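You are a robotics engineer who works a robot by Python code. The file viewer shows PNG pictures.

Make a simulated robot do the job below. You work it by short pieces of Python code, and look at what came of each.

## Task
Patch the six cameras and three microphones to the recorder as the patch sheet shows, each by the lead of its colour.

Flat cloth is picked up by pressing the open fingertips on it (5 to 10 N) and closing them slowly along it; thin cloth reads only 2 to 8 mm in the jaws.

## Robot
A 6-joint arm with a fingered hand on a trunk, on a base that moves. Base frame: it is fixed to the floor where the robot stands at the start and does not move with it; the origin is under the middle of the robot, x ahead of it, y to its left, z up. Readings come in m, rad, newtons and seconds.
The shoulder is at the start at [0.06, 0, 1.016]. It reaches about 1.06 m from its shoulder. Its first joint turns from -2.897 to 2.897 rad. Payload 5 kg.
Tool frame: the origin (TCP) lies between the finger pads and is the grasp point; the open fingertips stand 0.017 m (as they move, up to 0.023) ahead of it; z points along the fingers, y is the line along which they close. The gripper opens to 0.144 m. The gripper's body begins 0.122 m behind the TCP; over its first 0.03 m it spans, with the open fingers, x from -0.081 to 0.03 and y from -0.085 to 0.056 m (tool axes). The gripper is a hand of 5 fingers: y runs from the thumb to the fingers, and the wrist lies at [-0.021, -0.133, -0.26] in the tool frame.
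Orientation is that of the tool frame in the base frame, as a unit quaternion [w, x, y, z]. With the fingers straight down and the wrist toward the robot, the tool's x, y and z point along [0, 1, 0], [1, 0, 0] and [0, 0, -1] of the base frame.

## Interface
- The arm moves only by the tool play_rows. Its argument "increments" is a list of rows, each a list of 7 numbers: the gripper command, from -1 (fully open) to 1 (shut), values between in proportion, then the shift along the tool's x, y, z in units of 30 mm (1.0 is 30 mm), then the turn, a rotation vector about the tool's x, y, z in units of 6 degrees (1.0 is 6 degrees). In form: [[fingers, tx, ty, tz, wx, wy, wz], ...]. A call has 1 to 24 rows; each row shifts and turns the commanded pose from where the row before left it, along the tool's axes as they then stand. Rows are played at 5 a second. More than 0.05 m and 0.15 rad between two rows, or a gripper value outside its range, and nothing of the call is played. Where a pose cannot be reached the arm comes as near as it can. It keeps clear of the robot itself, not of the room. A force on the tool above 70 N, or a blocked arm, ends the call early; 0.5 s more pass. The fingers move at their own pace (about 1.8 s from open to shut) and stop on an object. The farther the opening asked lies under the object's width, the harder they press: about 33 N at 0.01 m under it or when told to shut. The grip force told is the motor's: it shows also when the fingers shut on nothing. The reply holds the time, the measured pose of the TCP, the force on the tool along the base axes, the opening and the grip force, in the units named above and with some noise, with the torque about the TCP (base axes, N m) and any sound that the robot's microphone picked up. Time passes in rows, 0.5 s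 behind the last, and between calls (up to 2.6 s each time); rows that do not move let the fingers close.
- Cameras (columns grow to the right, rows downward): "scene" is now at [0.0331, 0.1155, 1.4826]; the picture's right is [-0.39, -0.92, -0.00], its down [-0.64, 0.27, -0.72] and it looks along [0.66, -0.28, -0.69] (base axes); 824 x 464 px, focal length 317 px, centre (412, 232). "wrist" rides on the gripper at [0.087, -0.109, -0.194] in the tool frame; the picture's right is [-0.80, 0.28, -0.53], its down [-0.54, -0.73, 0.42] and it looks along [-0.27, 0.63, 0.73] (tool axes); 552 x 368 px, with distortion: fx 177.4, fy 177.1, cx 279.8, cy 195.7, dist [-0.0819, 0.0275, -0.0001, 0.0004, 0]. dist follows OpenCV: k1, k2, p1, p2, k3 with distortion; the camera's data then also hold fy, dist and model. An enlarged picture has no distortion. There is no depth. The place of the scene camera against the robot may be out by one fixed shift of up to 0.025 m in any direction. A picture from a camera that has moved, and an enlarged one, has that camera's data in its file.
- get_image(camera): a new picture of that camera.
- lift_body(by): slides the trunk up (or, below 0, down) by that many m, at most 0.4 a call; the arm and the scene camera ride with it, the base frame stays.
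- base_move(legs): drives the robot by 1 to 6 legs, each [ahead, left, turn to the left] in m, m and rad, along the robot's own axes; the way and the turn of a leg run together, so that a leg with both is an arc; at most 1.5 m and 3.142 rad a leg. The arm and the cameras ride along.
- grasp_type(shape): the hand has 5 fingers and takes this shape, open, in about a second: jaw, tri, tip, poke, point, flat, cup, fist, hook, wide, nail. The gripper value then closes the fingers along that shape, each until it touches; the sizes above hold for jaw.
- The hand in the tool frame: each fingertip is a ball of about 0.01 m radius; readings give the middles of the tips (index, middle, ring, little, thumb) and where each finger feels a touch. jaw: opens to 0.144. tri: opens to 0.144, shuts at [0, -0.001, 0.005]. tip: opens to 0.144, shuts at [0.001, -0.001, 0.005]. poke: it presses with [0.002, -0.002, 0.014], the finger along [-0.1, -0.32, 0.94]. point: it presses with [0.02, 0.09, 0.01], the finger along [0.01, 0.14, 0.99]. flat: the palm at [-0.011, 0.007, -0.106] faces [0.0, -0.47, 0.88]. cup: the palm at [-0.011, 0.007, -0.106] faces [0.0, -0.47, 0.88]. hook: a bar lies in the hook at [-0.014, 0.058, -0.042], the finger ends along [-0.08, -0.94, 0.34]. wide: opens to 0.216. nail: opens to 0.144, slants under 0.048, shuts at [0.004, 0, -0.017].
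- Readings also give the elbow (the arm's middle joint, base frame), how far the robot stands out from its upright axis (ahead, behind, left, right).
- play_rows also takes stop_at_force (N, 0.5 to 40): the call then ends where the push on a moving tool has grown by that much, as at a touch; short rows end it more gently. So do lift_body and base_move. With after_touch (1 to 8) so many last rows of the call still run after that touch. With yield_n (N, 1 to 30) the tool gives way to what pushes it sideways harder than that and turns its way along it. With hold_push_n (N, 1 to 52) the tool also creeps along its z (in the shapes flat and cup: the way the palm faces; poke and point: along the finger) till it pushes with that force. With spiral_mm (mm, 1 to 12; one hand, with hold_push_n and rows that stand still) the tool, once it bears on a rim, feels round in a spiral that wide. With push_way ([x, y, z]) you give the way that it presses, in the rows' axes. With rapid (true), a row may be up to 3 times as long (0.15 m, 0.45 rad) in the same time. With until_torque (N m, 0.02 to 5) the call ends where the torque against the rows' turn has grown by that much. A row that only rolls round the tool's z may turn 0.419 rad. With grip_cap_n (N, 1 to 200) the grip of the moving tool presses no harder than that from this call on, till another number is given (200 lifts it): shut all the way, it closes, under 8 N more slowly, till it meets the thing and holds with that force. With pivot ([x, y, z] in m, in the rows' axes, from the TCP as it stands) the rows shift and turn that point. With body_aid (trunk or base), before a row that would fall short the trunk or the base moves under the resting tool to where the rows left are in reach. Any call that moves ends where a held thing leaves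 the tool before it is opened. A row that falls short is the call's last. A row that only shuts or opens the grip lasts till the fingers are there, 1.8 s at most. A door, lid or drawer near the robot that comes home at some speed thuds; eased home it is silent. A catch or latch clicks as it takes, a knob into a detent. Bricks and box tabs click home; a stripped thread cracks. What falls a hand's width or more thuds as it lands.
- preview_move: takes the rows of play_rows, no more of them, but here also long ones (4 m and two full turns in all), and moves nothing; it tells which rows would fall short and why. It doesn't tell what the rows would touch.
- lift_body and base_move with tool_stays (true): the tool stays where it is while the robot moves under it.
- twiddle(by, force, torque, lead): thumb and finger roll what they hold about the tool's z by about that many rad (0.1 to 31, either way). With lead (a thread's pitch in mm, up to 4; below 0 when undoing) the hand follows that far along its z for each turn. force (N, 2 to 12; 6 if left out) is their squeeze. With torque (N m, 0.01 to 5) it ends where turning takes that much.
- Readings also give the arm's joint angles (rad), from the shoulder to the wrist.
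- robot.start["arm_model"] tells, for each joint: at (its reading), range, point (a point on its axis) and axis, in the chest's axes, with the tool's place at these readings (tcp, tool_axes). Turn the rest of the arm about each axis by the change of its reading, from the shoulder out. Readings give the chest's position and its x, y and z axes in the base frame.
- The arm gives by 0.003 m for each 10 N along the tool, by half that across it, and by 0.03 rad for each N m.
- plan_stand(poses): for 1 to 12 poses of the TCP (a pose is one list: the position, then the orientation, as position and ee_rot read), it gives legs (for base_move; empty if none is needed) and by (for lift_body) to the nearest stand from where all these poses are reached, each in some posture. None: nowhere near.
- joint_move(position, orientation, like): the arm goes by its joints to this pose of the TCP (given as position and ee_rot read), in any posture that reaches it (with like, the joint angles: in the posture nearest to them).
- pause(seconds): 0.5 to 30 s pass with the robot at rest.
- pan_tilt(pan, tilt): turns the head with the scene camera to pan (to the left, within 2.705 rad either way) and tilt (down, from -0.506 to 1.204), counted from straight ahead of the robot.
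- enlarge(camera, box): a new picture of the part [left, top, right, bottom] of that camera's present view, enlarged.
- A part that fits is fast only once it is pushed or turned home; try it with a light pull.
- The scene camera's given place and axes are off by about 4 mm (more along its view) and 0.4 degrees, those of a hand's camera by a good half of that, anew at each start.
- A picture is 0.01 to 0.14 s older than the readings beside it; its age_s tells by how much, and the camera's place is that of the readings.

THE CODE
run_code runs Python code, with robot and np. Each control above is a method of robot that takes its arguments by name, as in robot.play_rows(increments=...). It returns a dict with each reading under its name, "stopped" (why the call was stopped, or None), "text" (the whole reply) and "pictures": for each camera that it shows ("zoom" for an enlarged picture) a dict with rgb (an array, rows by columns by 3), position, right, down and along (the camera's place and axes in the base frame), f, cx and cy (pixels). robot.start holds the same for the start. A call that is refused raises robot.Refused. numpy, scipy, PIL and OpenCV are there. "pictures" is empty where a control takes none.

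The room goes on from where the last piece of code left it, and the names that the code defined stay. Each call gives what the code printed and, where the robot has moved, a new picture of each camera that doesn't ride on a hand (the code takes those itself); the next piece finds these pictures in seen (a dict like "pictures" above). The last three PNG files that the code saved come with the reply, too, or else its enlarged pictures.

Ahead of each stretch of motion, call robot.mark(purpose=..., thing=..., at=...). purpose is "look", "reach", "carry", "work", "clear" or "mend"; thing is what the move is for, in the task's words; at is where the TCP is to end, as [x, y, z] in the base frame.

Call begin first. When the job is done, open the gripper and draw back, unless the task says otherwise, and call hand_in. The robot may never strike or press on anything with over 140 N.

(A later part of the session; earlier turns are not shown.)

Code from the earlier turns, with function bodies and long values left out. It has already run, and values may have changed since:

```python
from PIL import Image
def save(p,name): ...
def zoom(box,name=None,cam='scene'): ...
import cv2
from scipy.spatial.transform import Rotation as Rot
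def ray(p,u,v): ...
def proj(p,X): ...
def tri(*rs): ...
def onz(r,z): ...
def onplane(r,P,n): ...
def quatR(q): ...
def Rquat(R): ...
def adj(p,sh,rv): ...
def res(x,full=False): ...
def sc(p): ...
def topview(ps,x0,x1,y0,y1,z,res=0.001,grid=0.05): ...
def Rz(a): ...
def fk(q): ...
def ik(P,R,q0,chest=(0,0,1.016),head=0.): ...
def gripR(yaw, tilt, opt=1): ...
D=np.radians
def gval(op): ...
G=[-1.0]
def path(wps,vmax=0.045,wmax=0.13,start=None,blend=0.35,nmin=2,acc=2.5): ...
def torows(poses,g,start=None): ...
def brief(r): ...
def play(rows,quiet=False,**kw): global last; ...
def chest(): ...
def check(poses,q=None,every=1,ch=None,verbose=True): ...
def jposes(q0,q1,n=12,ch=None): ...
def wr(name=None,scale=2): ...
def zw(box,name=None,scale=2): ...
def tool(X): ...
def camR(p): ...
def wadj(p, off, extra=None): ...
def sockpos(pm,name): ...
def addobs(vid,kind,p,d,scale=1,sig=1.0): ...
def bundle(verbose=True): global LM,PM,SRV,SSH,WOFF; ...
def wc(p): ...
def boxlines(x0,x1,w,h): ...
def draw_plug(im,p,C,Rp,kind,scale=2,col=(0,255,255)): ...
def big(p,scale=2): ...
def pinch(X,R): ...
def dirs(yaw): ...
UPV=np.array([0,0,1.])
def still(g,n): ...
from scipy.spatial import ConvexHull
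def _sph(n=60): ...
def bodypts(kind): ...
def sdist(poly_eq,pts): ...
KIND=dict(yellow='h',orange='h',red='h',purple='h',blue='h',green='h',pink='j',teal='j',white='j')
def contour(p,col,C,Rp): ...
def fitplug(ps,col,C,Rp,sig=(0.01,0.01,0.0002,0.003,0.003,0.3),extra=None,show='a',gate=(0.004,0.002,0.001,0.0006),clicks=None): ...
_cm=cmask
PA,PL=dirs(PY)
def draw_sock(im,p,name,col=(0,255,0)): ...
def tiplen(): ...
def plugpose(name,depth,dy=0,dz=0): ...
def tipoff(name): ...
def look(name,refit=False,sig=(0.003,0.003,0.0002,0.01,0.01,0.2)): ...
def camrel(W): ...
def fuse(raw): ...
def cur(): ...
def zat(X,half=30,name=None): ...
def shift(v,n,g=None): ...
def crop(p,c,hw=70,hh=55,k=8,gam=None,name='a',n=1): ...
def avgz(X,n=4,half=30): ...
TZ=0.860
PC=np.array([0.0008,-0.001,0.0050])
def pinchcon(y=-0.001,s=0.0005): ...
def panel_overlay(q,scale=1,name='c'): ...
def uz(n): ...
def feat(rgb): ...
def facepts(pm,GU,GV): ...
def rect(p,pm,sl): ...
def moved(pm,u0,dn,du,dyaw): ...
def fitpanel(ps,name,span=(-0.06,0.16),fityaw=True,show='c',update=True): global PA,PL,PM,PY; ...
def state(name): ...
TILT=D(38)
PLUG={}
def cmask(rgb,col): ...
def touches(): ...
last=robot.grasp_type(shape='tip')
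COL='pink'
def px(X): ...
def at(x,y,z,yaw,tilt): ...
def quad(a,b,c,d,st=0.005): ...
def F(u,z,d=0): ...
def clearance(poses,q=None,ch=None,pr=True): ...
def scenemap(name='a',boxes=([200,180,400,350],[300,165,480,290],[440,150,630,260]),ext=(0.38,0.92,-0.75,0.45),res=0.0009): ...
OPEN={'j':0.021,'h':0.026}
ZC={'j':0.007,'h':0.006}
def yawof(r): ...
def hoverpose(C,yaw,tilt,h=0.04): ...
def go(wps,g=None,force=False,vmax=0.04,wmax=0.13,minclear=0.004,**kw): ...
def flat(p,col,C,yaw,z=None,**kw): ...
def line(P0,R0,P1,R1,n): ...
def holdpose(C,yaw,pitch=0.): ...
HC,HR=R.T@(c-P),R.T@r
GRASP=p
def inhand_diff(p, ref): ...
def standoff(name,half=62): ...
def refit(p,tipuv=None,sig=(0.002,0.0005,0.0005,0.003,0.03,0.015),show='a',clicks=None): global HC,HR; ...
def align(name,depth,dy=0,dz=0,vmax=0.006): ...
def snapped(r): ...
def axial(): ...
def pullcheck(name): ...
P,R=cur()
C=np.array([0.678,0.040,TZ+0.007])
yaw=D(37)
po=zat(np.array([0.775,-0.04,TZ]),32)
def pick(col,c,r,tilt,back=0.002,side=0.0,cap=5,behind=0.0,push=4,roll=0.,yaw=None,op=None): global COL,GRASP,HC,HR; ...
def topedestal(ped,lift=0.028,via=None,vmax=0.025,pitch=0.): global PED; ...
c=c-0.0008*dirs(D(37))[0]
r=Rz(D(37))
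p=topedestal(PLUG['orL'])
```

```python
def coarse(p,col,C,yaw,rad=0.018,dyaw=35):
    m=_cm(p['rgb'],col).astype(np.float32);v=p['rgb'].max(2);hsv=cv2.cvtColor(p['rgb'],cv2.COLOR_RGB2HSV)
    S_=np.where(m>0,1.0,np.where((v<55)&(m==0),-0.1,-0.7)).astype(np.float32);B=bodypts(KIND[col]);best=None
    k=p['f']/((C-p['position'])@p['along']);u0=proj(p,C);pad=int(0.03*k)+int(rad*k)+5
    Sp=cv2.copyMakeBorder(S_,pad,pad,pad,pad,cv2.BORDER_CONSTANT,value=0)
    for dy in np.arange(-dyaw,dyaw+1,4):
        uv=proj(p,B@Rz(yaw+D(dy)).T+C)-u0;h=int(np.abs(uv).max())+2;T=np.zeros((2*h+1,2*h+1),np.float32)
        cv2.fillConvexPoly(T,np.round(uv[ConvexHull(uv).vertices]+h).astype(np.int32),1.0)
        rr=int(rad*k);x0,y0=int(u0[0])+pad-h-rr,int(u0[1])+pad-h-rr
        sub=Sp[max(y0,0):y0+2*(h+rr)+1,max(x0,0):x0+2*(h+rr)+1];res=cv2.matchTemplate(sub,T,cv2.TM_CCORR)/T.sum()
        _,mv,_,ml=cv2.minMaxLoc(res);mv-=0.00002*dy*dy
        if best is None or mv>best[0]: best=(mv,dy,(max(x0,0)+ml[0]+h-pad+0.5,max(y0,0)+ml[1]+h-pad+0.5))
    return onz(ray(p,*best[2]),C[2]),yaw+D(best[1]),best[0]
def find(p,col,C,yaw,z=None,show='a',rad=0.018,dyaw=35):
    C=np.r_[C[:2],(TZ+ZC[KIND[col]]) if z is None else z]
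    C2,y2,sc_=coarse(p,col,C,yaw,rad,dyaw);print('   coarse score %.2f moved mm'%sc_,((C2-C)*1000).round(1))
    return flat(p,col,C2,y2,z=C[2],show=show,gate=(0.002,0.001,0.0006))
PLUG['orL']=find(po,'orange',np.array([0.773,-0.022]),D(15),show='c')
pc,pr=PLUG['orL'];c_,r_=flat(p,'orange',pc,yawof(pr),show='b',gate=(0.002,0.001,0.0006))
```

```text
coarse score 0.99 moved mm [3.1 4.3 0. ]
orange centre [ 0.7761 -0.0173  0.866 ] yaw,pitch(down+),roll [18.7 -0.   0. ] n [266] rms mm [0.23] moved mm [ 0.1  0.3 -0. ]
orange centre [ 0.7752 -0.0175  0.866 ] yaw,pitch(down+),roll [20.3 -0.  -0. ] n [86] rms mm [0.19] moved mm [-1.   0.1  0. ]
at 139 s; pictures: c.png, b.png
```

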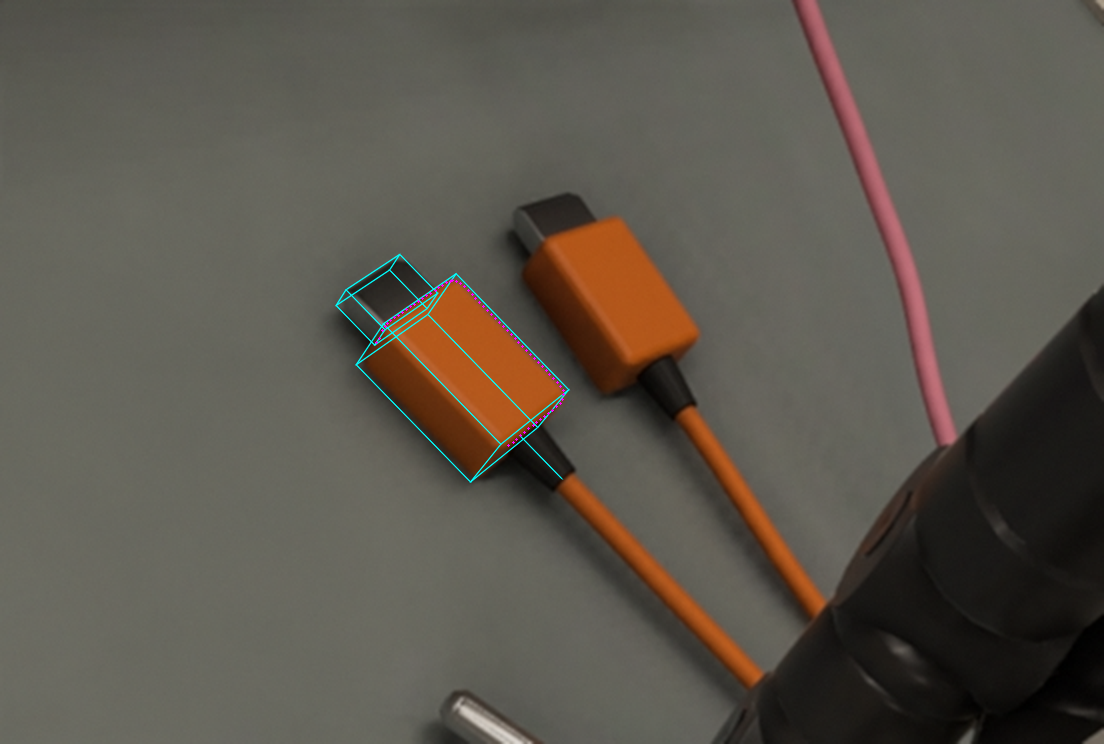

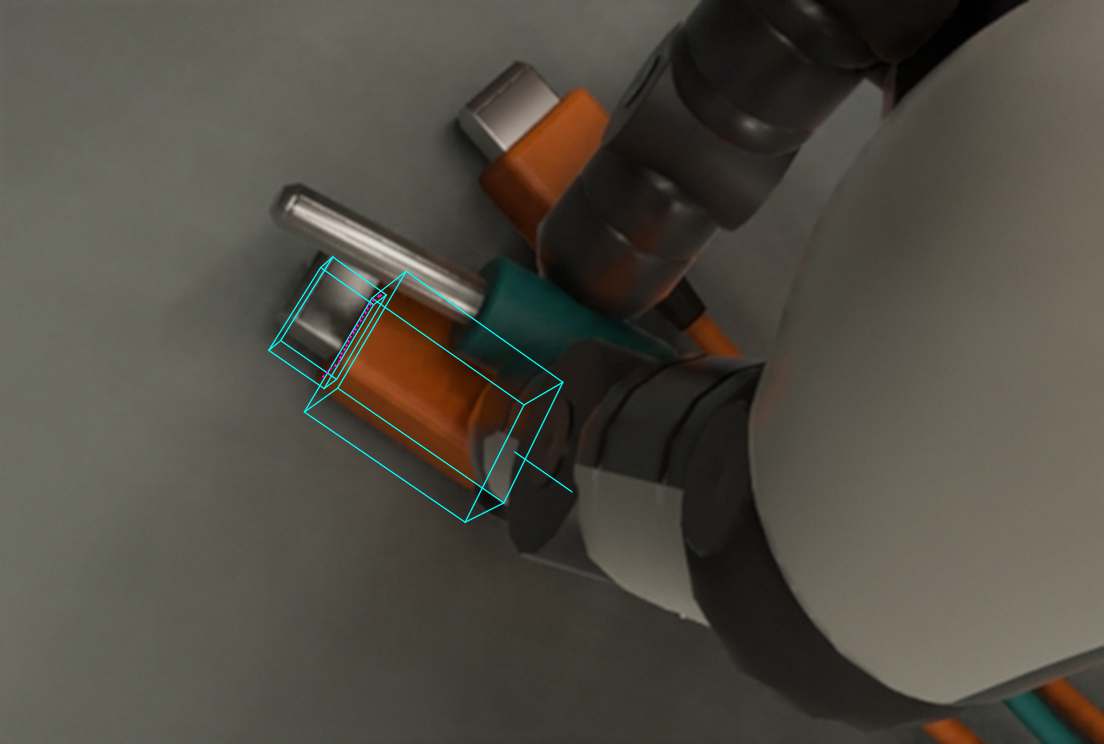

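```python
def contour(p,col,C,Rp):
    rgb=big(p);m=_cm(rgb,col);m=cv2.morphologyEx(m,cv2.MORPH_OPEN,np.ones((5,5),np.uint8))
    cs,_=cv2.findContours(m,cv2.RETR_LIST,cv2.CHAIN_APPROX_NONE)
    if not cs: return np.zeros((0,4))
    pts=np.concatenate([c[:,0] for c in cs]).astype(float)
    g=cv2.GaussianBlur(m.astype(np.float32),(0,0),3);gx=cv2.Sobel(g,-1,1,0);gy=cv2.Sobel(g,-1,0,1)
    ii=pts[:,1].astype(int),pts[:,0].astype(int);n=-np.c_[gx[ii],gy[ii]];n/=np.linalg.norm(n,axis=1,keepdims=True)+1e-9
    ts=np.arange(-8,8.1,0.5);Q=pts[:,None]+ts[None,:,None]*n[:,None]
    im=cv2.GaussianBlur(rgb,(0,0),1.0).astype(np.float32)
    prof=cv2.remap(im,Q[...,0].astype(np.float32),Q[...,1].astype(np.float32),cv2.INTER_LINEAR,borderMode=cv2.BORDER_REPLICATE)
    if col=='white': ch=prof.mean(2);ok=(ch[:,:6].mean(1)-ch[:,-8:].mean(1))>35
    else:
        ch=prof.max(2)-prof.min(2);full=im.max(2)-im.min(2);ref=np.percentile(full[m>0],75)
        cin,cout=ch[:,2:8].mean(1),ch[:,-6:].mean(1);ok=(cin>0.3*ref)&(cout<0.5*cin+3)
    d=np.clip(-np.diff(ch,axis=1),0,None)**2;t=(d*(ts[:-1]+.25)).sum(1)/(d.sum(1)+1e-6)
    pts=pts+t[:,None]*n
    return np.c_[(pts+0.5)/2,n][ok]
PLUG['orL']=flat(p,'orange',np.array([0.7765,-0.0205]),D(20),show='b',gate=(0.003,0.0015,0.0007))
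flat(po,'orange',pc,D(19),show='c',gate=(0.002,0.001,0.0006))
```

```text
orange centre [ 0.7765 -0.0209  0.866 ] yaw,pitch(down+),roll [20.9  0.  -0. ] n [228] rms mm [0.13] moved mm [-0.1 -0.3 -0. ]
orange centre [ 0.7763 -0.0177  0.866 ] yaw,pitch(down+),roll [18.6 -0.   0. ] n [441] rms mm [0.23] moved mm [-0.  -0.4 -0. ]
at 139 s; pictures: b.png, c.png
```

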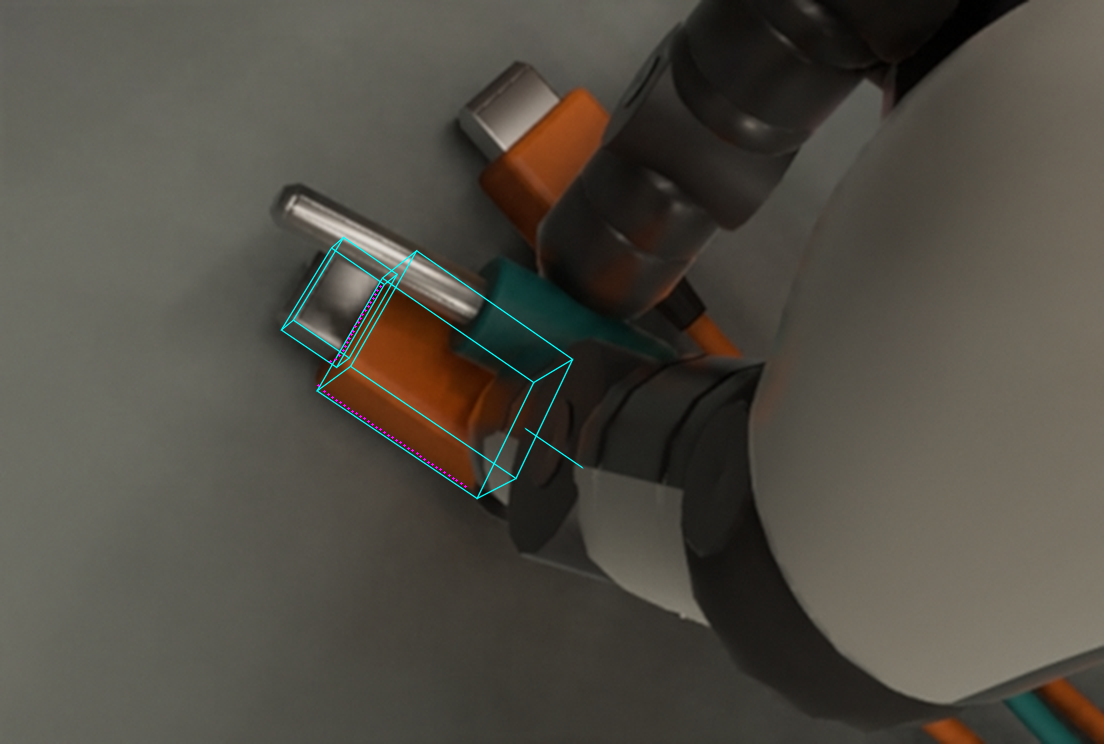

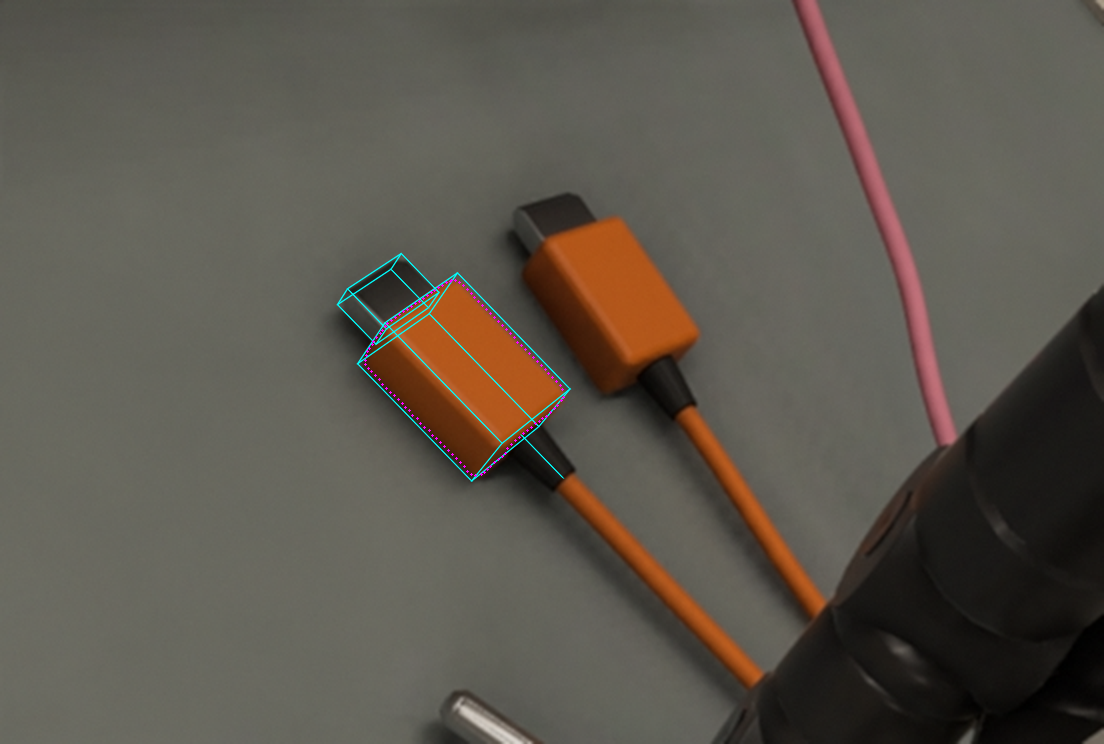

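```python
def setdown(ped=None,pitch=0.):
    global PED
    if ped is not None:
        pc,pr=ped;py=yawof(pr);PED=(np.r_[pc[:2],TZ+0.012+ZC[KIND[COL]]]-0.0005*dirs(py)[0],py)
    Cp,py=PED;P,R=cur();tp,tr=holdpose(Cp+0.002*UPV,py,pitch);e=tp-P
    rows=torows(line(P,R,tp,tr,2 if np.linalg.norm(e[:2])>0.003 else 1),1) if np.linalg.norm(e[:2])>0.0015 else []
    r_=play(rows+shift(-UPV*0.0075,5),stop_at_force=1.5,quiet=True);P,R=cur();print('   set down at mm',((P+R@HC-Cp)*1000).round(1),bool(r_['stopped']),last['ft_force'])
def lean(tilt=None,op=None,back=0.003):
    Cp,py=PED;pa,pl=dirs(py);tilt=TILT if tilt is None else tilt
    P,R=cur();cc=P+R@HC;cc[2]=Cp[2];t0=float(np.arccos(-R[2,2]))
    play(still(gval(op or OPEN[KIND[COL]]-0.002),1),quiet=True)
    Xg=cc+0.0006*UPV-back*pa;X0=P+R@PC
    robot.mark(purpose='reach',thing=COL+' plug, deeper grip',at=list(map(float,pinch(Xg,gripR(py,tilt))[0])))
    n=max(2,int(np.ceil(abs(tilt-t0)/0.115))+1);v=np.minimum(1,np.minimum(np.arange(1,n+1),np.arange(n,0,-1))/2);us=np.cumsum(v)/v.sum()
    ps=[pinch(X0+(Xg-X0)*u**1.5,gripR(py,t0+(tilt-t0)*u)) for u in us];clearance(ps,pr=False)
    play(torows(ps,G[0]),quiet=True);touches()
    p=zat(Cp+0.008*pa,32,'b');c,r=flat(p,COL,cc,py,z=Cp[2],gate=(0.004,0.002,0.001,0.0006))
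    P,R=cur();print('   pinch in plug mm',(r.T@(P+R@PC-c)*1000).round(1));return c,r
def deepgrip(c,r,back=0.003,cap=15,up=0.0006):
    global HC,HR,GRASP
    P,R=cur();e=c-back*r[:,0]+up*UPV-(P+R@PC);print('   correction mm',(e*1000).round(1))
    play((shift(e,1) if np.linalg.norm(e)>0.0015 else [])+still(1,2),grip_cap_n=cap);touches()
    GRASP=p=zat(c+0.008*r[:,0],32,'b');c,r=flat(p,COL,c,yawof(r),z=c[2],gate=(0.003,0.0015,0.0007))
    P,R=cur();HC,HR=R.T@(c-P),R.T@r;print('   pinch in plug mm',(r.T@(P+R@PC-c)*1000).round(1),'in hand',HC);return p,c,r
setdown(PLUG['orL']);c,r=lean()
```

```text
set down at mm [ 0.7  0.2 -0.9] True [-0.3, 0.1, 1.2]
   tips [[0.7816, -0.0409, 0.8802], [0.7655, -0.0034, 0.8817]] touch []
teal centre [ 0.7767 -0.0209  0.879 ] yaw,pitch(down+),roll [20.9  0.   0. ] n [0] rms mm [-1] moved mm [0. 0. 0.]
   pinch in plug mm [-3.3  0.3  2.2]
at 144 s; pictures: scene, b.png, a.png
```

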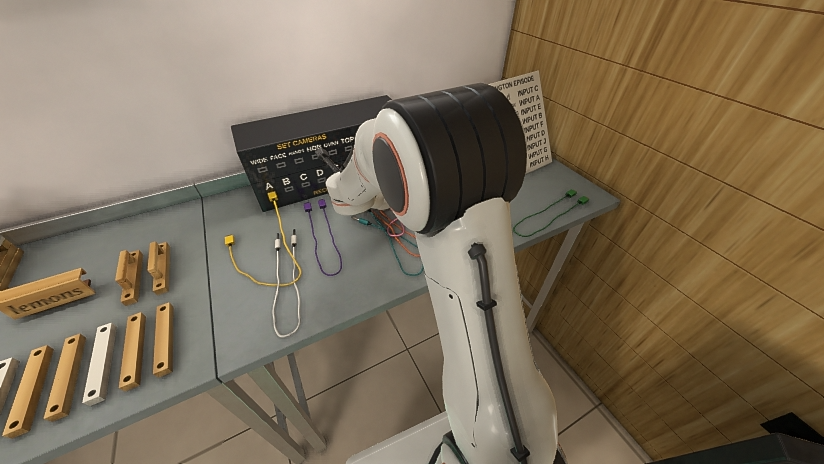

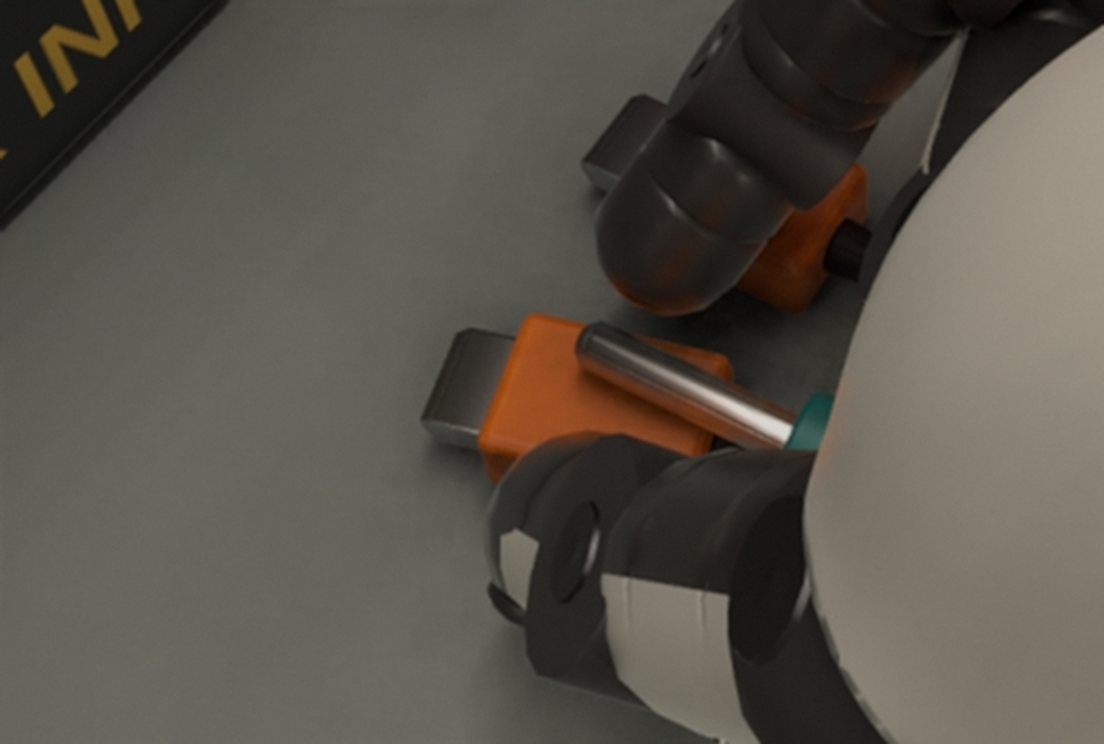

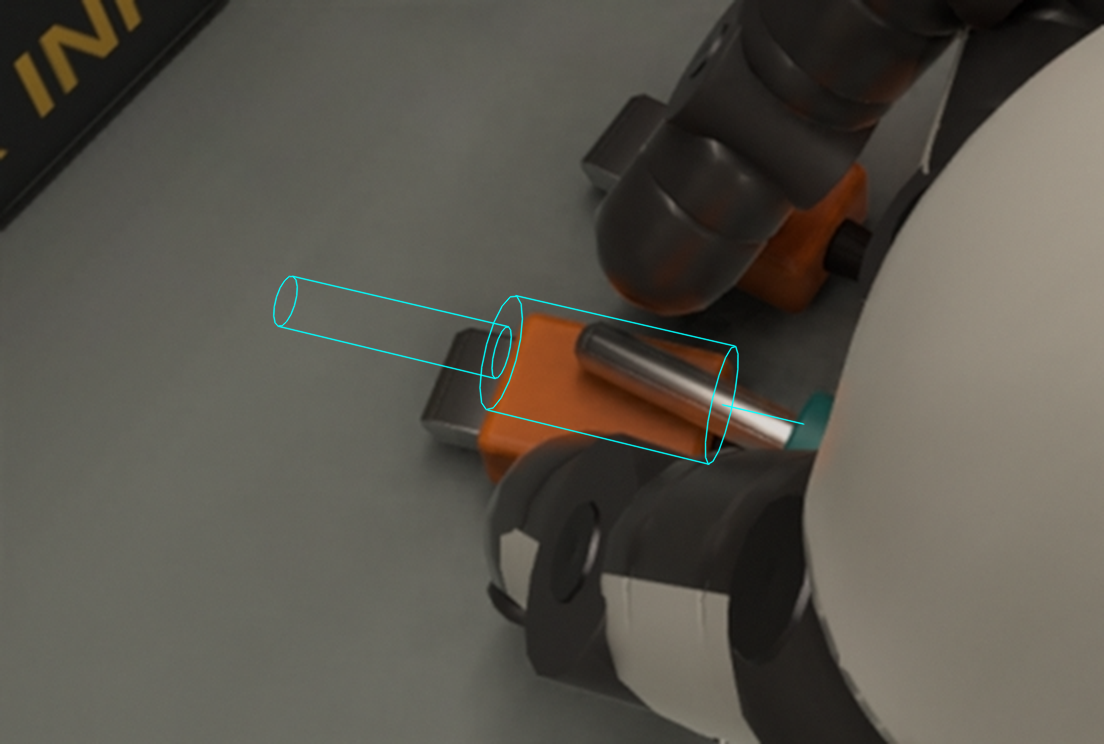

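```python
Cp,py=PED;pa,pl=dirs(py);C=Cp-0.037*pa+0.004*pl;C[2]=TZ+0.0105
robot.mark(purpose='mend',thing='teal plug that slid back',at=list(map(float,C+[0,0,0.005])))
P,R=cur()
go([(P+0.012*UPV-0.01*pa,R),pinch(C+0.024*UPV+0.004*pl-0.008*pa,gripR(py-D(6),D(22)))],g=gval(0.021),vmax=0.015)
p=zat(C+0.01*pa,36,'b')
r0=Rz(py-D(6))@Rot.from_rotvec([0,-D(12),0]).as_matrix()
c,r=fitplug(p,'teal',C,r0,sig=(0.01,0.01,0.001,0.001,0.03,0.3))
```

```text
ikerr 0.0000 maxdj 0.32 q [-0.13  0.37  0.    1.81 -1.18  0.88  1.99] j2min 0.34 {'table': (0.031, 'iDIP', 0)}
t 145.7 | position [0.7273, -0.0303, 0.8988] | ee_rot [-0.025, 0.973, 0.129, 0.189] | ft_force [-0.1, 0.2, -0.2] | ft_torque [0.0, -0.01, 0.0] | opening 0.0195 | finger_force 0.1 | joint angles [-0.129, 0.365, 0.0, 1.81, -1.185, 0.876, 1.995]
   > joints allow a turn about the tool's z of: [2.618, -0.698]
   tips [0.0002, 0.0196, 0.0058] [-0.0006, -0.0224, 0.0038] stopped: None
teal centre [ 0.7413 -0.0313  0.8692] yaw,pitch(down+),roll [11.9 -9.8  0.6] n [378] rms mm [0.33] moved mm [ 0.7 -1.1 -1.5]
at 146 s; pictures: scene, b.png, a.png
```

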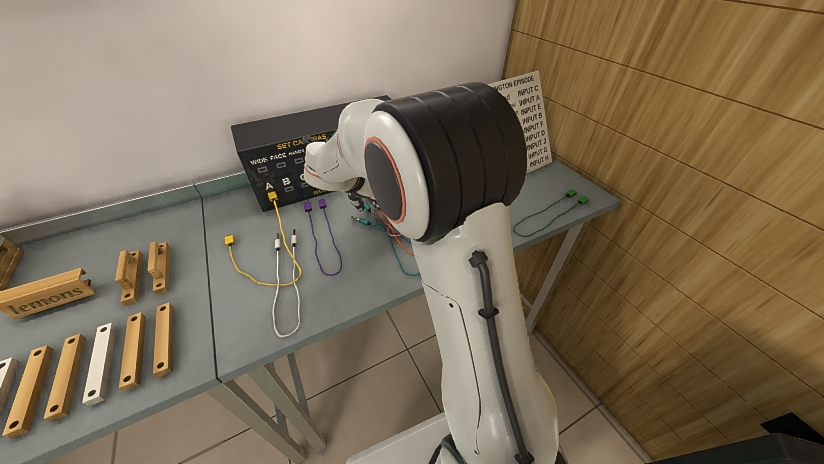

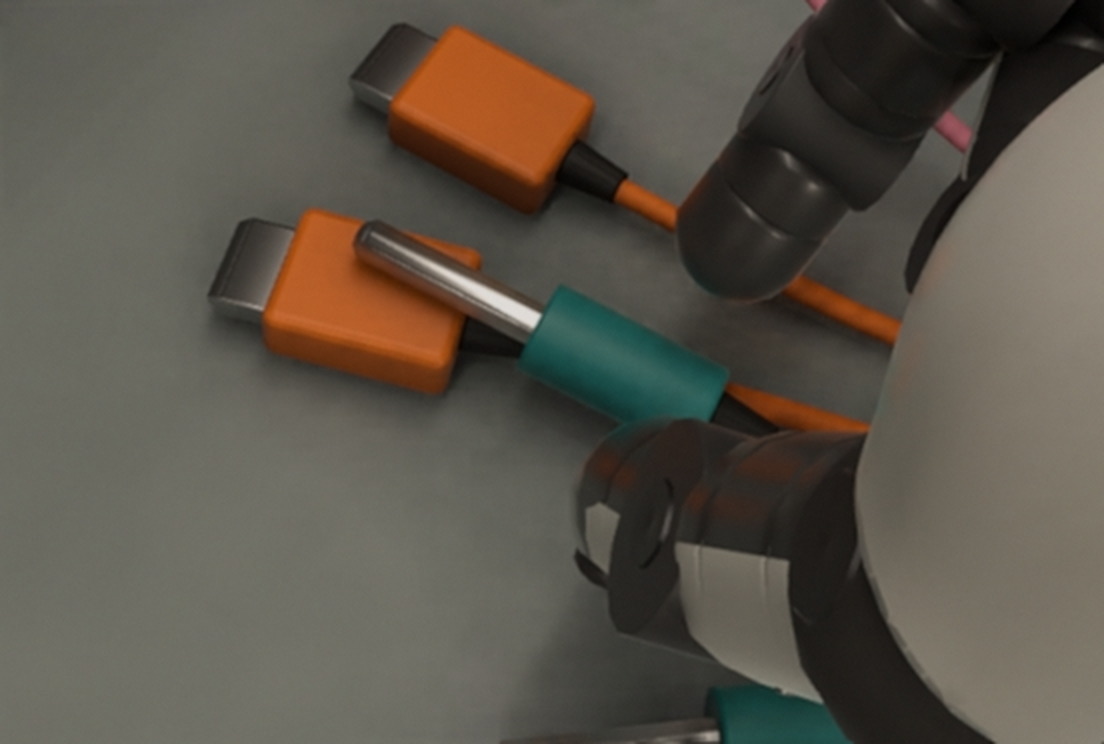

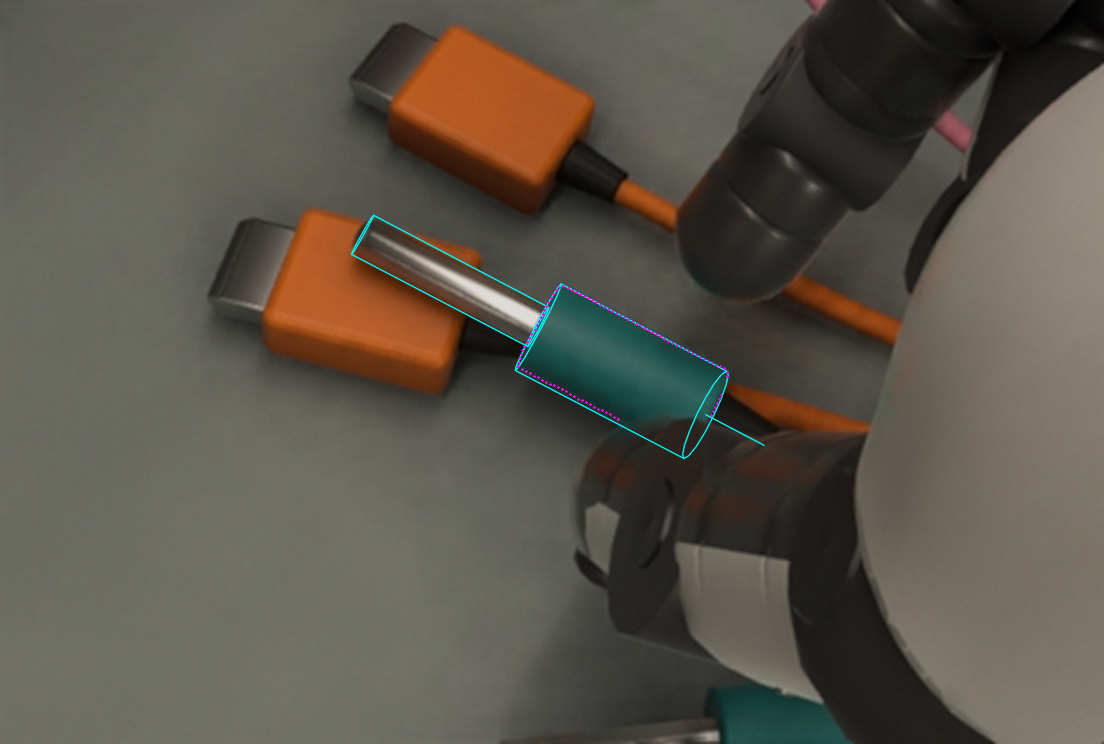

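```python
PLUG['orL']=flat(p,'orange',PLUG['orL'][0],D(21),show=None,gate=(0.003,0.0015,0.0007))
cj,rj=c,r
pick('teal',c,r,D(18),back=0.002)
P,R=cur();HR=R.T@rj
p=topedestal(PLUG['orL'],lift=0.018,vmax=0.015)
```

```text
orange centre [ 0.778  -0.0195  0.8661] yaw,pitch(down+),roll [21.3  0.   0. ] n [523] rms mm [0.14] moved mm [1.9 0.7 0.1]
ikerr 0.0000 maxdj 0.05 q [-0.14  0.46  0.    1.7  -1.15  0.99  1.9 ] j2min 0.41 {'table': (0.025, 'iDIP', 2)}
   tips [[0.7466, -0.0531, 0.8731], [0.7363, -0.0127, 0.8747]] touch []
   pinch height 0.0140 xy error [ 2.  -1.4]
t 149.7 | position [0.7391, -0.0344, 0.8783] | ee_rot [-0.018, 0.983, 0.098, 0.155] | ft_force [-1.2, 0.4, 4.7] | ft_torque [0.1, 0.04, 0.05] | opening 0.0093 | finger_force 4.9 | joint angles [-0.133, 0.466, 0.0, 1.689, -1.147, 0.99, 1.906]
   > mean force: [-1.17, 0.79, 4.5]
   > touch: [[0.002, 0.0064, 0.0044], -, -, -, [-0.005, -0.0135, 0.0113]]
   > joints allow a turn about the tool's z of: [2.618, -0.873]
   tips [0.0008, 0.014, 0.0059] [0.0, -0.0171, 0.0038] stopped: None
   tips [[0.7444, -0.0476, 0.8729], [0.7369, -0.0174, 0.8748]] touch [(0, [0.7436, -0.04, 0.8747]), (4, [0.7352, -0.0214, 0.8661])]
   in hand [ 0.0004 -0.001   0.0096]
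ikerr 0.0000 maxdj 0.14 q [-0.13  0.59  0.    1.42 -1.06  1.14  1.46] j2min 0.45 {'panel': (0.059, 'camera', 6), 'table': (0.027, 'iDIP', 0)}
t 151.5 | position [0.7757, -0.0225, 0.8911] | ee_rot [-0.008, 0.981, 0.181, 0.073] | ft_force [0.5, -0.8, 0.0] | ft_torque [0.01, 0.0, 0.0] | opening 0.0089 | finger_force 5.2 | joint angles [-0.138, 0.593, 0.0, 1.426, -1.072, 1.136, 1.482]
   > touch: [[0.0018, 0.0062, 0.005], -, -, -, [-0.0002, -0.0081, 0.0048]]
   > joints allow a turn about the tool's z of: [1.047, -0.873]
   tips [0.0008, 0.014, 0.0059] [0.0, -0.0171, 0.0038] stopped: None
   tips [[0.7823, -0.035, 0.8855], [0.7701, -0.0064, 0.8872]] touch [(0, [0.7803, -0.0274, 0.8865]), (4, [0.7733, -0.0148, 0.8862])]
   over pedestal by mm [-0.7 -0.9  2.3]
at 152 s; pictures: scene, a.png
```

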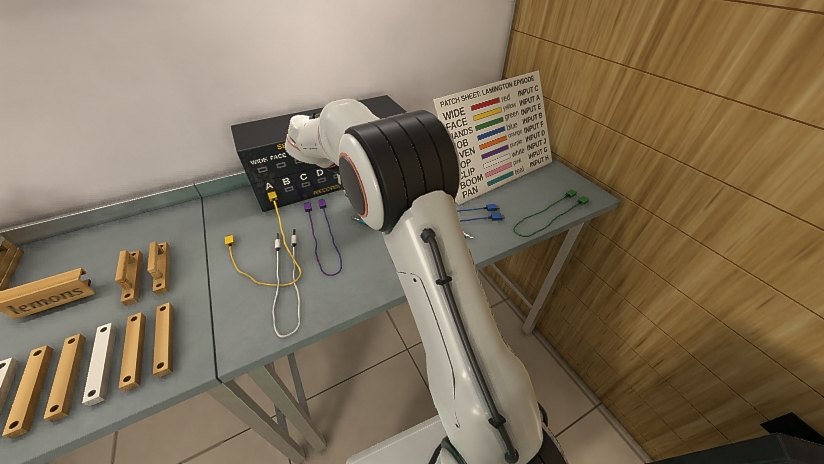

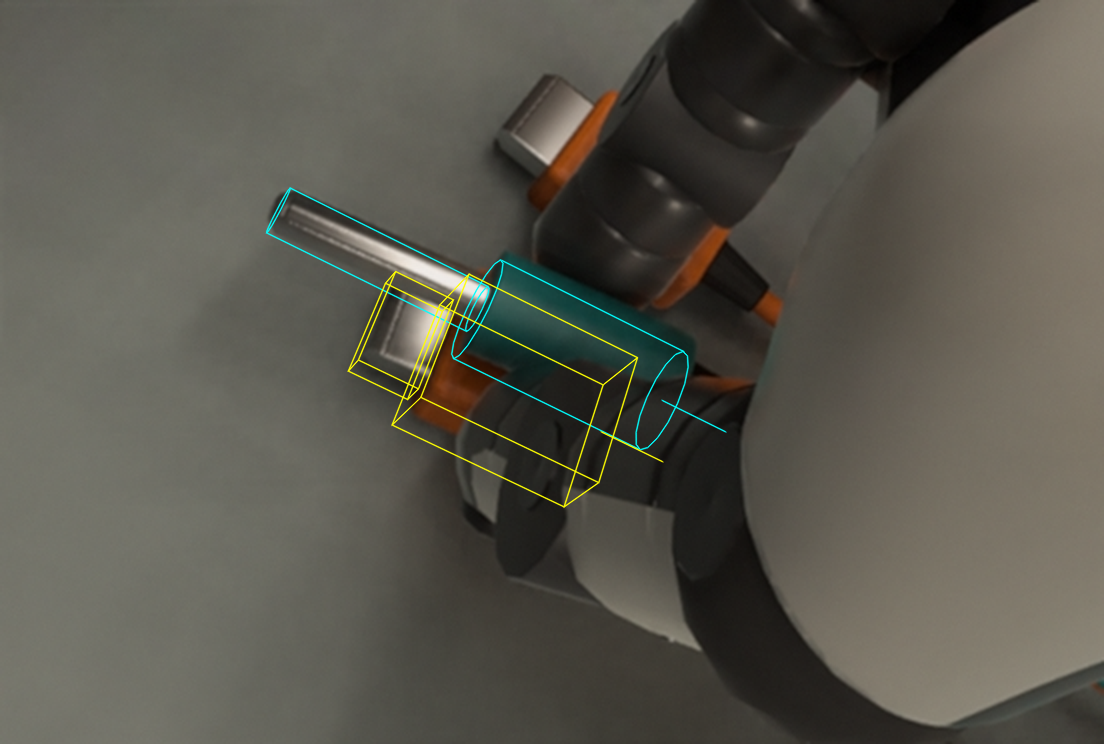

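```python
Cp,py=PED;pa,pl=dirs(py)
r_=play(shift(-0.002*pa-0.001*pl-UPV*0.003,1)+shift(-UPV*0.009,6),stop_at_force=1.5);touches()
P,R=cur();X0=P+R@PC;t0=float(np.arccos(-R[2,2]));print(X0,np.degrees(t0))
X1=X0.copy();X1[2]=TZ+0.012+0.007
robot.mark(purpose='work',thing='teal plug, pivoted in the pinch',at=list(map(float,pinch(X1,gripR(py,TILT))[0])))
us=[0.1,0.3,0.52,0.74,0.92,1]
ps=[pinch(X0+(X1-X0)*min(1,u*2),gripR(py,t0+(D(40)-t0)*u)) for u in us]
r_=play(torows(ps[:3],1),grip_cap_n=2.5);touches()
p=zat(Cp+0.008*pa,32,'b')
```

```text
t 153.2 | position [0.7744, -0.0236, 0.8846] | ee_rot [-0.006, 0.981, 0.18, 0.073] | ft_force [-0.4, -0.8, 1.2] | ft_torque [0.03, -0.07, -0.02] | opening 0.0089 | finger_force 4.8 | joint angles [-0.134, 0.593, 0.0, 1.443, -1.075, 1.117, 1.501]
   > touch: [[0.001, 0.0062, 0.0069], -, -, -, [0.0004, -0.0086, 0.0049]]
   > joints allow a turn about the tool's z of: [1.047, -0.873]
   > stopped in row 6: the force on the tool changed by as much as was asked; the commanded pose now lies on the row's line, as far along as the tool got
   tips [0.0008, 0.014, 0.0059] [0.0, -0.0171, 0.0038] stopped: stopped in row 6: the force on the tool changed by as much as was asked; the commanded pose now lies on the row's line, as far along as the tool got
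   tips [[0.7809, -0.0362, 0.8791], [0.7689, -0.0075, 0.8806]] touch [(0, [0.7785, -0.0288, 0.878]), (4, [0.7724, -0.0152, 0.8797])]
[ 0.7755 -0.0222  0.8798] 8.400384813117908
t 154.4 | position [0.7739, -0.0238, 0.8842] | ee_rot [-0.042, 0.959, 0.184, 0.209] | ft_force [-0.1, -0.5, 1.7] | ft_torque [-0.01, -0.01, -0.02] | opening 0.0112 | finger_force 2.5 | joint angles [-0.093, 0.452, 0.0, 1.735, -1.178, 0.71, 1.993]
   > touch: [[0.0013, 0.0074, 0.0078], -, -, -, [-0.0012, -0.0078, 0.0065]]
   > joints allow a turn about the tool's z of: [2.793, -0.524]
   tips [0.0012, 0.0155, 0.0058] [0.0005, -0.0165, 0.0041] stopped: None
   tips [[0.7829, -0.0369, 0.8794], [0.7698, -0.0077, 0.8807]] touch [(0, [0.7808, -0.029, 0.8776]), (4, [0.7725, -0.0159, 0.8778])]
at 154 s; pictures: scene, b.png
```

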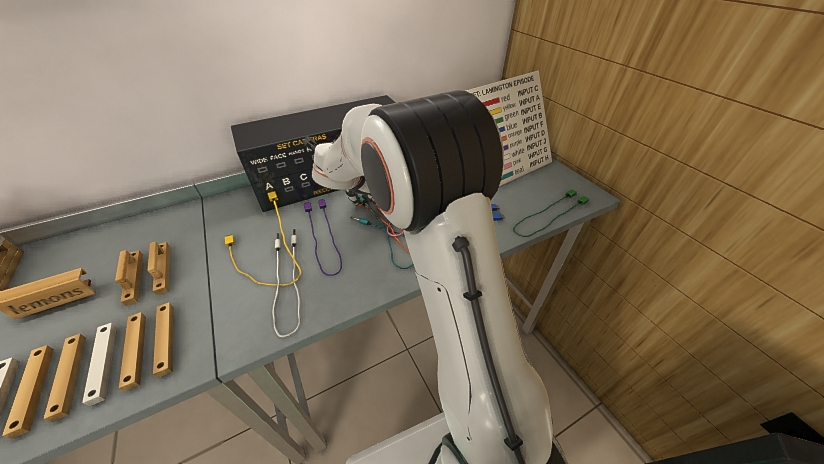

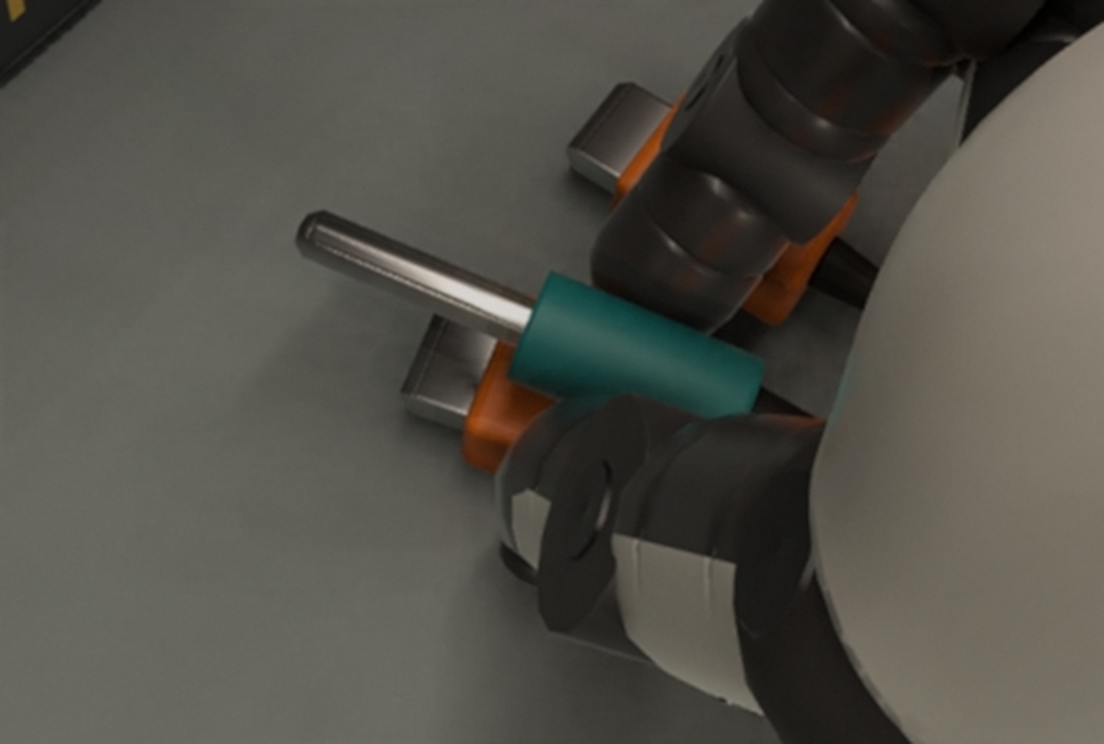

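```python
P,R=cur();X0=P+R@PC;t0=float(np.arccos(-R[2,2]));X1=X0-0.0012*UPV
ps=[pinch(X0+(X1-X0)*u,gripR(py,t0+(D(40)-t0)*u)) for u in (0.35,0.75,1)]
r_=play(torows(ps,1)+still(1,1));touches()
r_=play(still(1,2),grip_cap_n=15);touches()
p=zat(Cp+0.008*pa,32,'b');P,R=cur()
c,r=fitplug(p,'teal',np.r_[(P+R@PC)[:2],Cp[2]]+0.002*pa,Rz(py),sig=(0.01,0.01,0.0005,0.001,0.1,0.1),extra=pinchcon(-0.001,0.0007))
print(r.T@(P+R@PC-c)*1000)
```

```text
t 155.5 | position [0.7725, -0.0252, 0.8818] | ee_rot [-0.063, 0.923, 0.174, 0.338] | ft_force [-2.2, 0.3, 3.5] | ft_torque [-0.01, 0.02, 0.0] | opening 0.0132 | finger_force 2.2 | joint angles [-0.065, 0.396, 0.0, 1.951, -1.789, 0.499, 2.857]
   > touch: [[-0.0008, 0.0085, 0.0084], -, -, -, [-0.0024, -0.0091, 0.0062]]
   > joints allow a turn about the tool's z of: [3.316, 0.0]
   tips [0.001, 0.0143, 0.0061] [0.0005, -0.0165, 0.0041] stopped: None
   tips [[0.7821, -0.0368, 0.8778], [0.7693, -0.0087, 0.879]] touch [(0, [0.7801, -0.0314, 0.8749]), (4, [0.7712, -0.0159, 0.8755])]
t 156.6 | position [0.7723, -0.025, 0.882] | ee_rot [-0.064, 0.923, 0.174, 0.338] | ft_force [-0.6, 0.3, 3.1] | ft_torque [0.0, 0.0, -0.04] | opening 0.0096 | finger_force 14.2 | joint angles [-0.065, 0.396, 0.0, 1.951, -1.785, 0.501, 2.854]
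   > mean force: [-0.62, -0.3, 3.0]
   > touch: [[0.0011, 0.0072, 0.0062], -, -, -, [0.0002, -0.0074, 0.0046]]
   > joints allow a turn about the tool's z of: [3.316, 0.0]
   tips [0.0013, 0.0124, 0.0053] [0.0018, -0.0143, 0.0044] stopped: None
   tips [[0.7809, -0.0349, 0.8788], [0.771, -0.0101, 0.8798]] touch [(0, [0.7794, -0.0299, 0.878]), (4, [0.7725, -0.017, 0.8786])]
teal centre [ 0.7776 -0.0223  0.8786] yaw,pitch(down+),roll [ 25.7 -11.1  -0.4] n [373] rms mm [0.09] moved mm [-0.2 -1.3 -0.4]
[-1.5843  1.4279  0.9041]
at 157 s; pictures: scene, b.png, a.png
```

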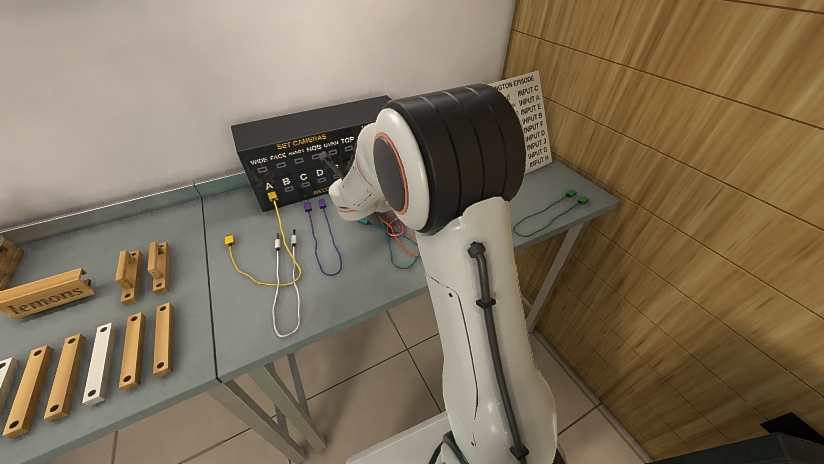

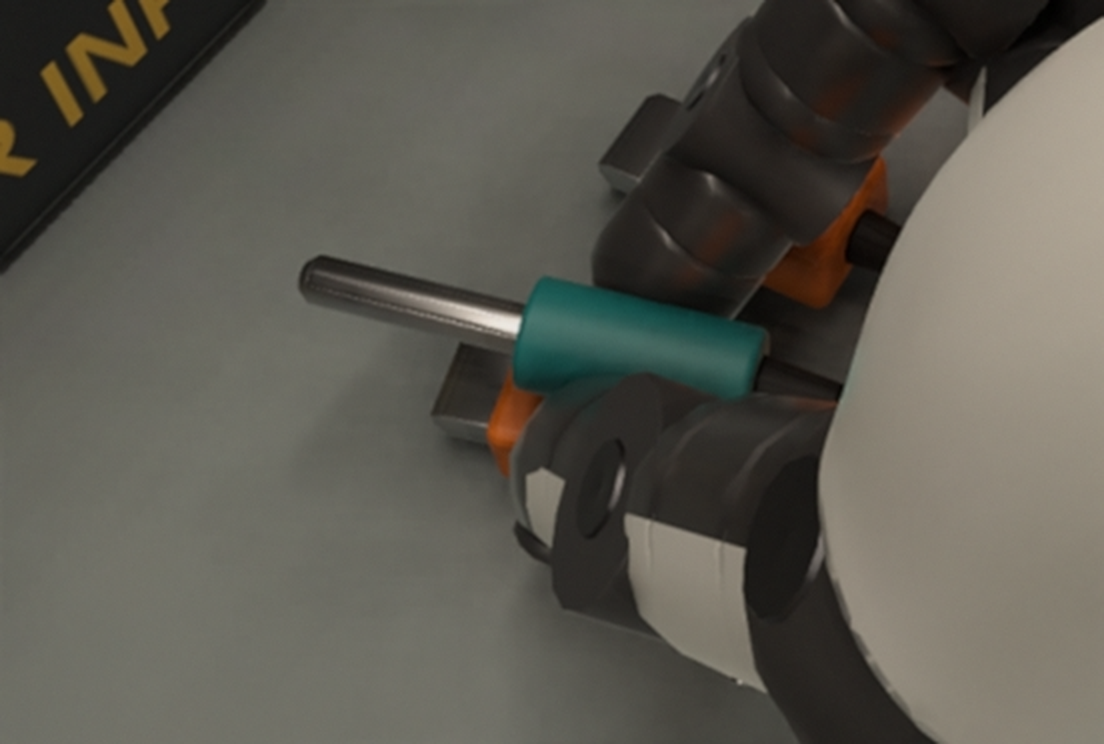

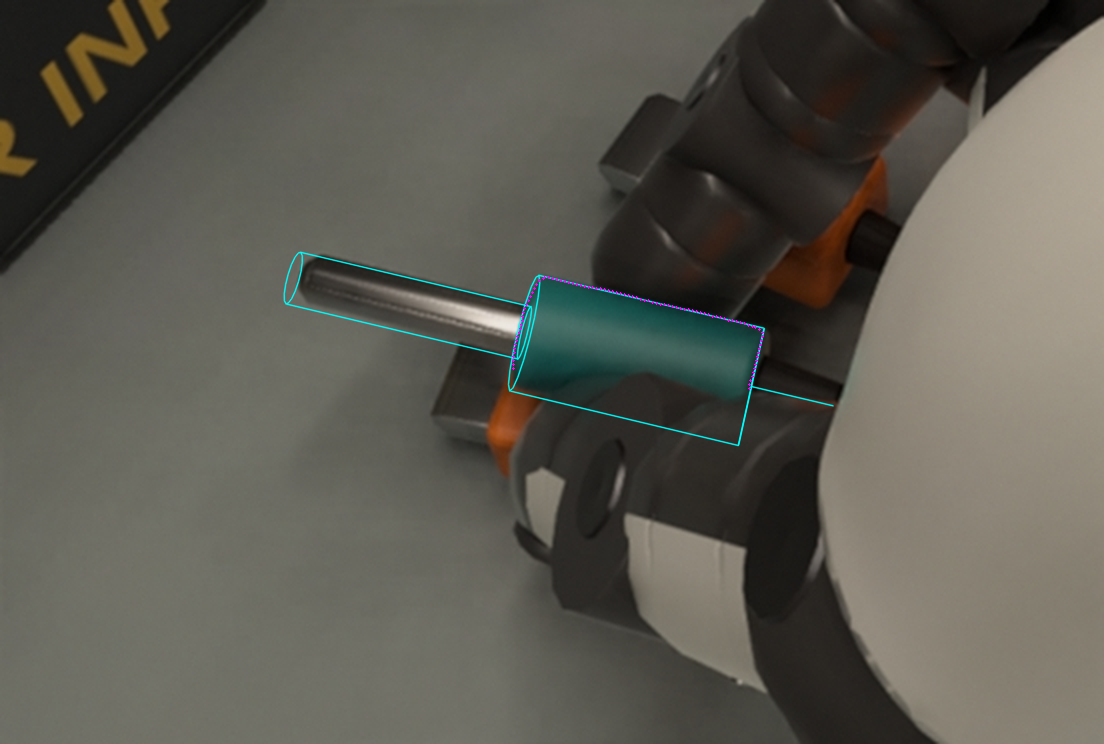

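```python
c,r=fitplug(p,'teal',np.r_[c[:2],Cp[2]],Rz(py),sig=(0.01,0.01,0.0003,0.001,0.015,0.1),clicks=[(0,[0.0425,0,0],(309,281))]*6,show=None)
P,R=cur();HC,HR=R.T@(c-P),R.T@r;print(HC,r.T@(P+R@PC-c)*1000)
robot.mark(purpose='carry',thing='teal plug to input H',at=list(map(float,plugpose('H',0.029)[0])))
r_=go([(P+0.04*UPV,R),plugpose('H',-0.04,0.035,0.018),plugpose('H',-0.025,0,0.003),plugpose('H',-0.010)],vmax=0.025)
p,c,r=standoff('H')
```

```text
teal centre [ 0.7771 -0.0222  0.8792] yaw,pitch(down+),roll [22.3 -4.9 -0. ] n [328] rms mm [0.16] moved mm [-0.4  0.3  0.2]
[ 0.0019 -0.      0.0059] [-1.4158  1.0108  0.1368]
ikerr 0.0000 maxdj 0.13 q [ 0.03  0.54  0.    1.58 -1.29  0.78  2.25] j2min 0.34 {'panel': (0.045, 'itip', 8), 'table': (0.034, 'iDIP', 0)}
t 158.9 | position [0.8218, -0.1425, 0.9195] | ee_rot [-0.008, 0.953, 0.033, 0.301] | ft_force [0.2, 0.5, 0.2] | ft_torque [-0.02, 0.0, 0.02] | opening 0.0097 | finger_force 14.8 | joint angles [0.033, 0.539, 0.0, 1.58, -1.3, 0.784, 2.253]
   > touch: [[0.001, 0.0067, 0.0051], -, -, -, [-0.0001, -0.0065, 0.0038]]
   > joints allow a turn about the tool's z of: [2.618, -0.873]
   tips [0.0018, 0.0135, 0.0062] [-0.0001, -0.015, 0.0023] stopped: None
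panel fit at H back -1.4 left -0.1 mm, yaw 4.68 deg, corr 0.92
tip-socket mm [-10.6412  -1.1025  -1.3691]
at 159 s; pictures: scene, c.png, b.png, a.png
```

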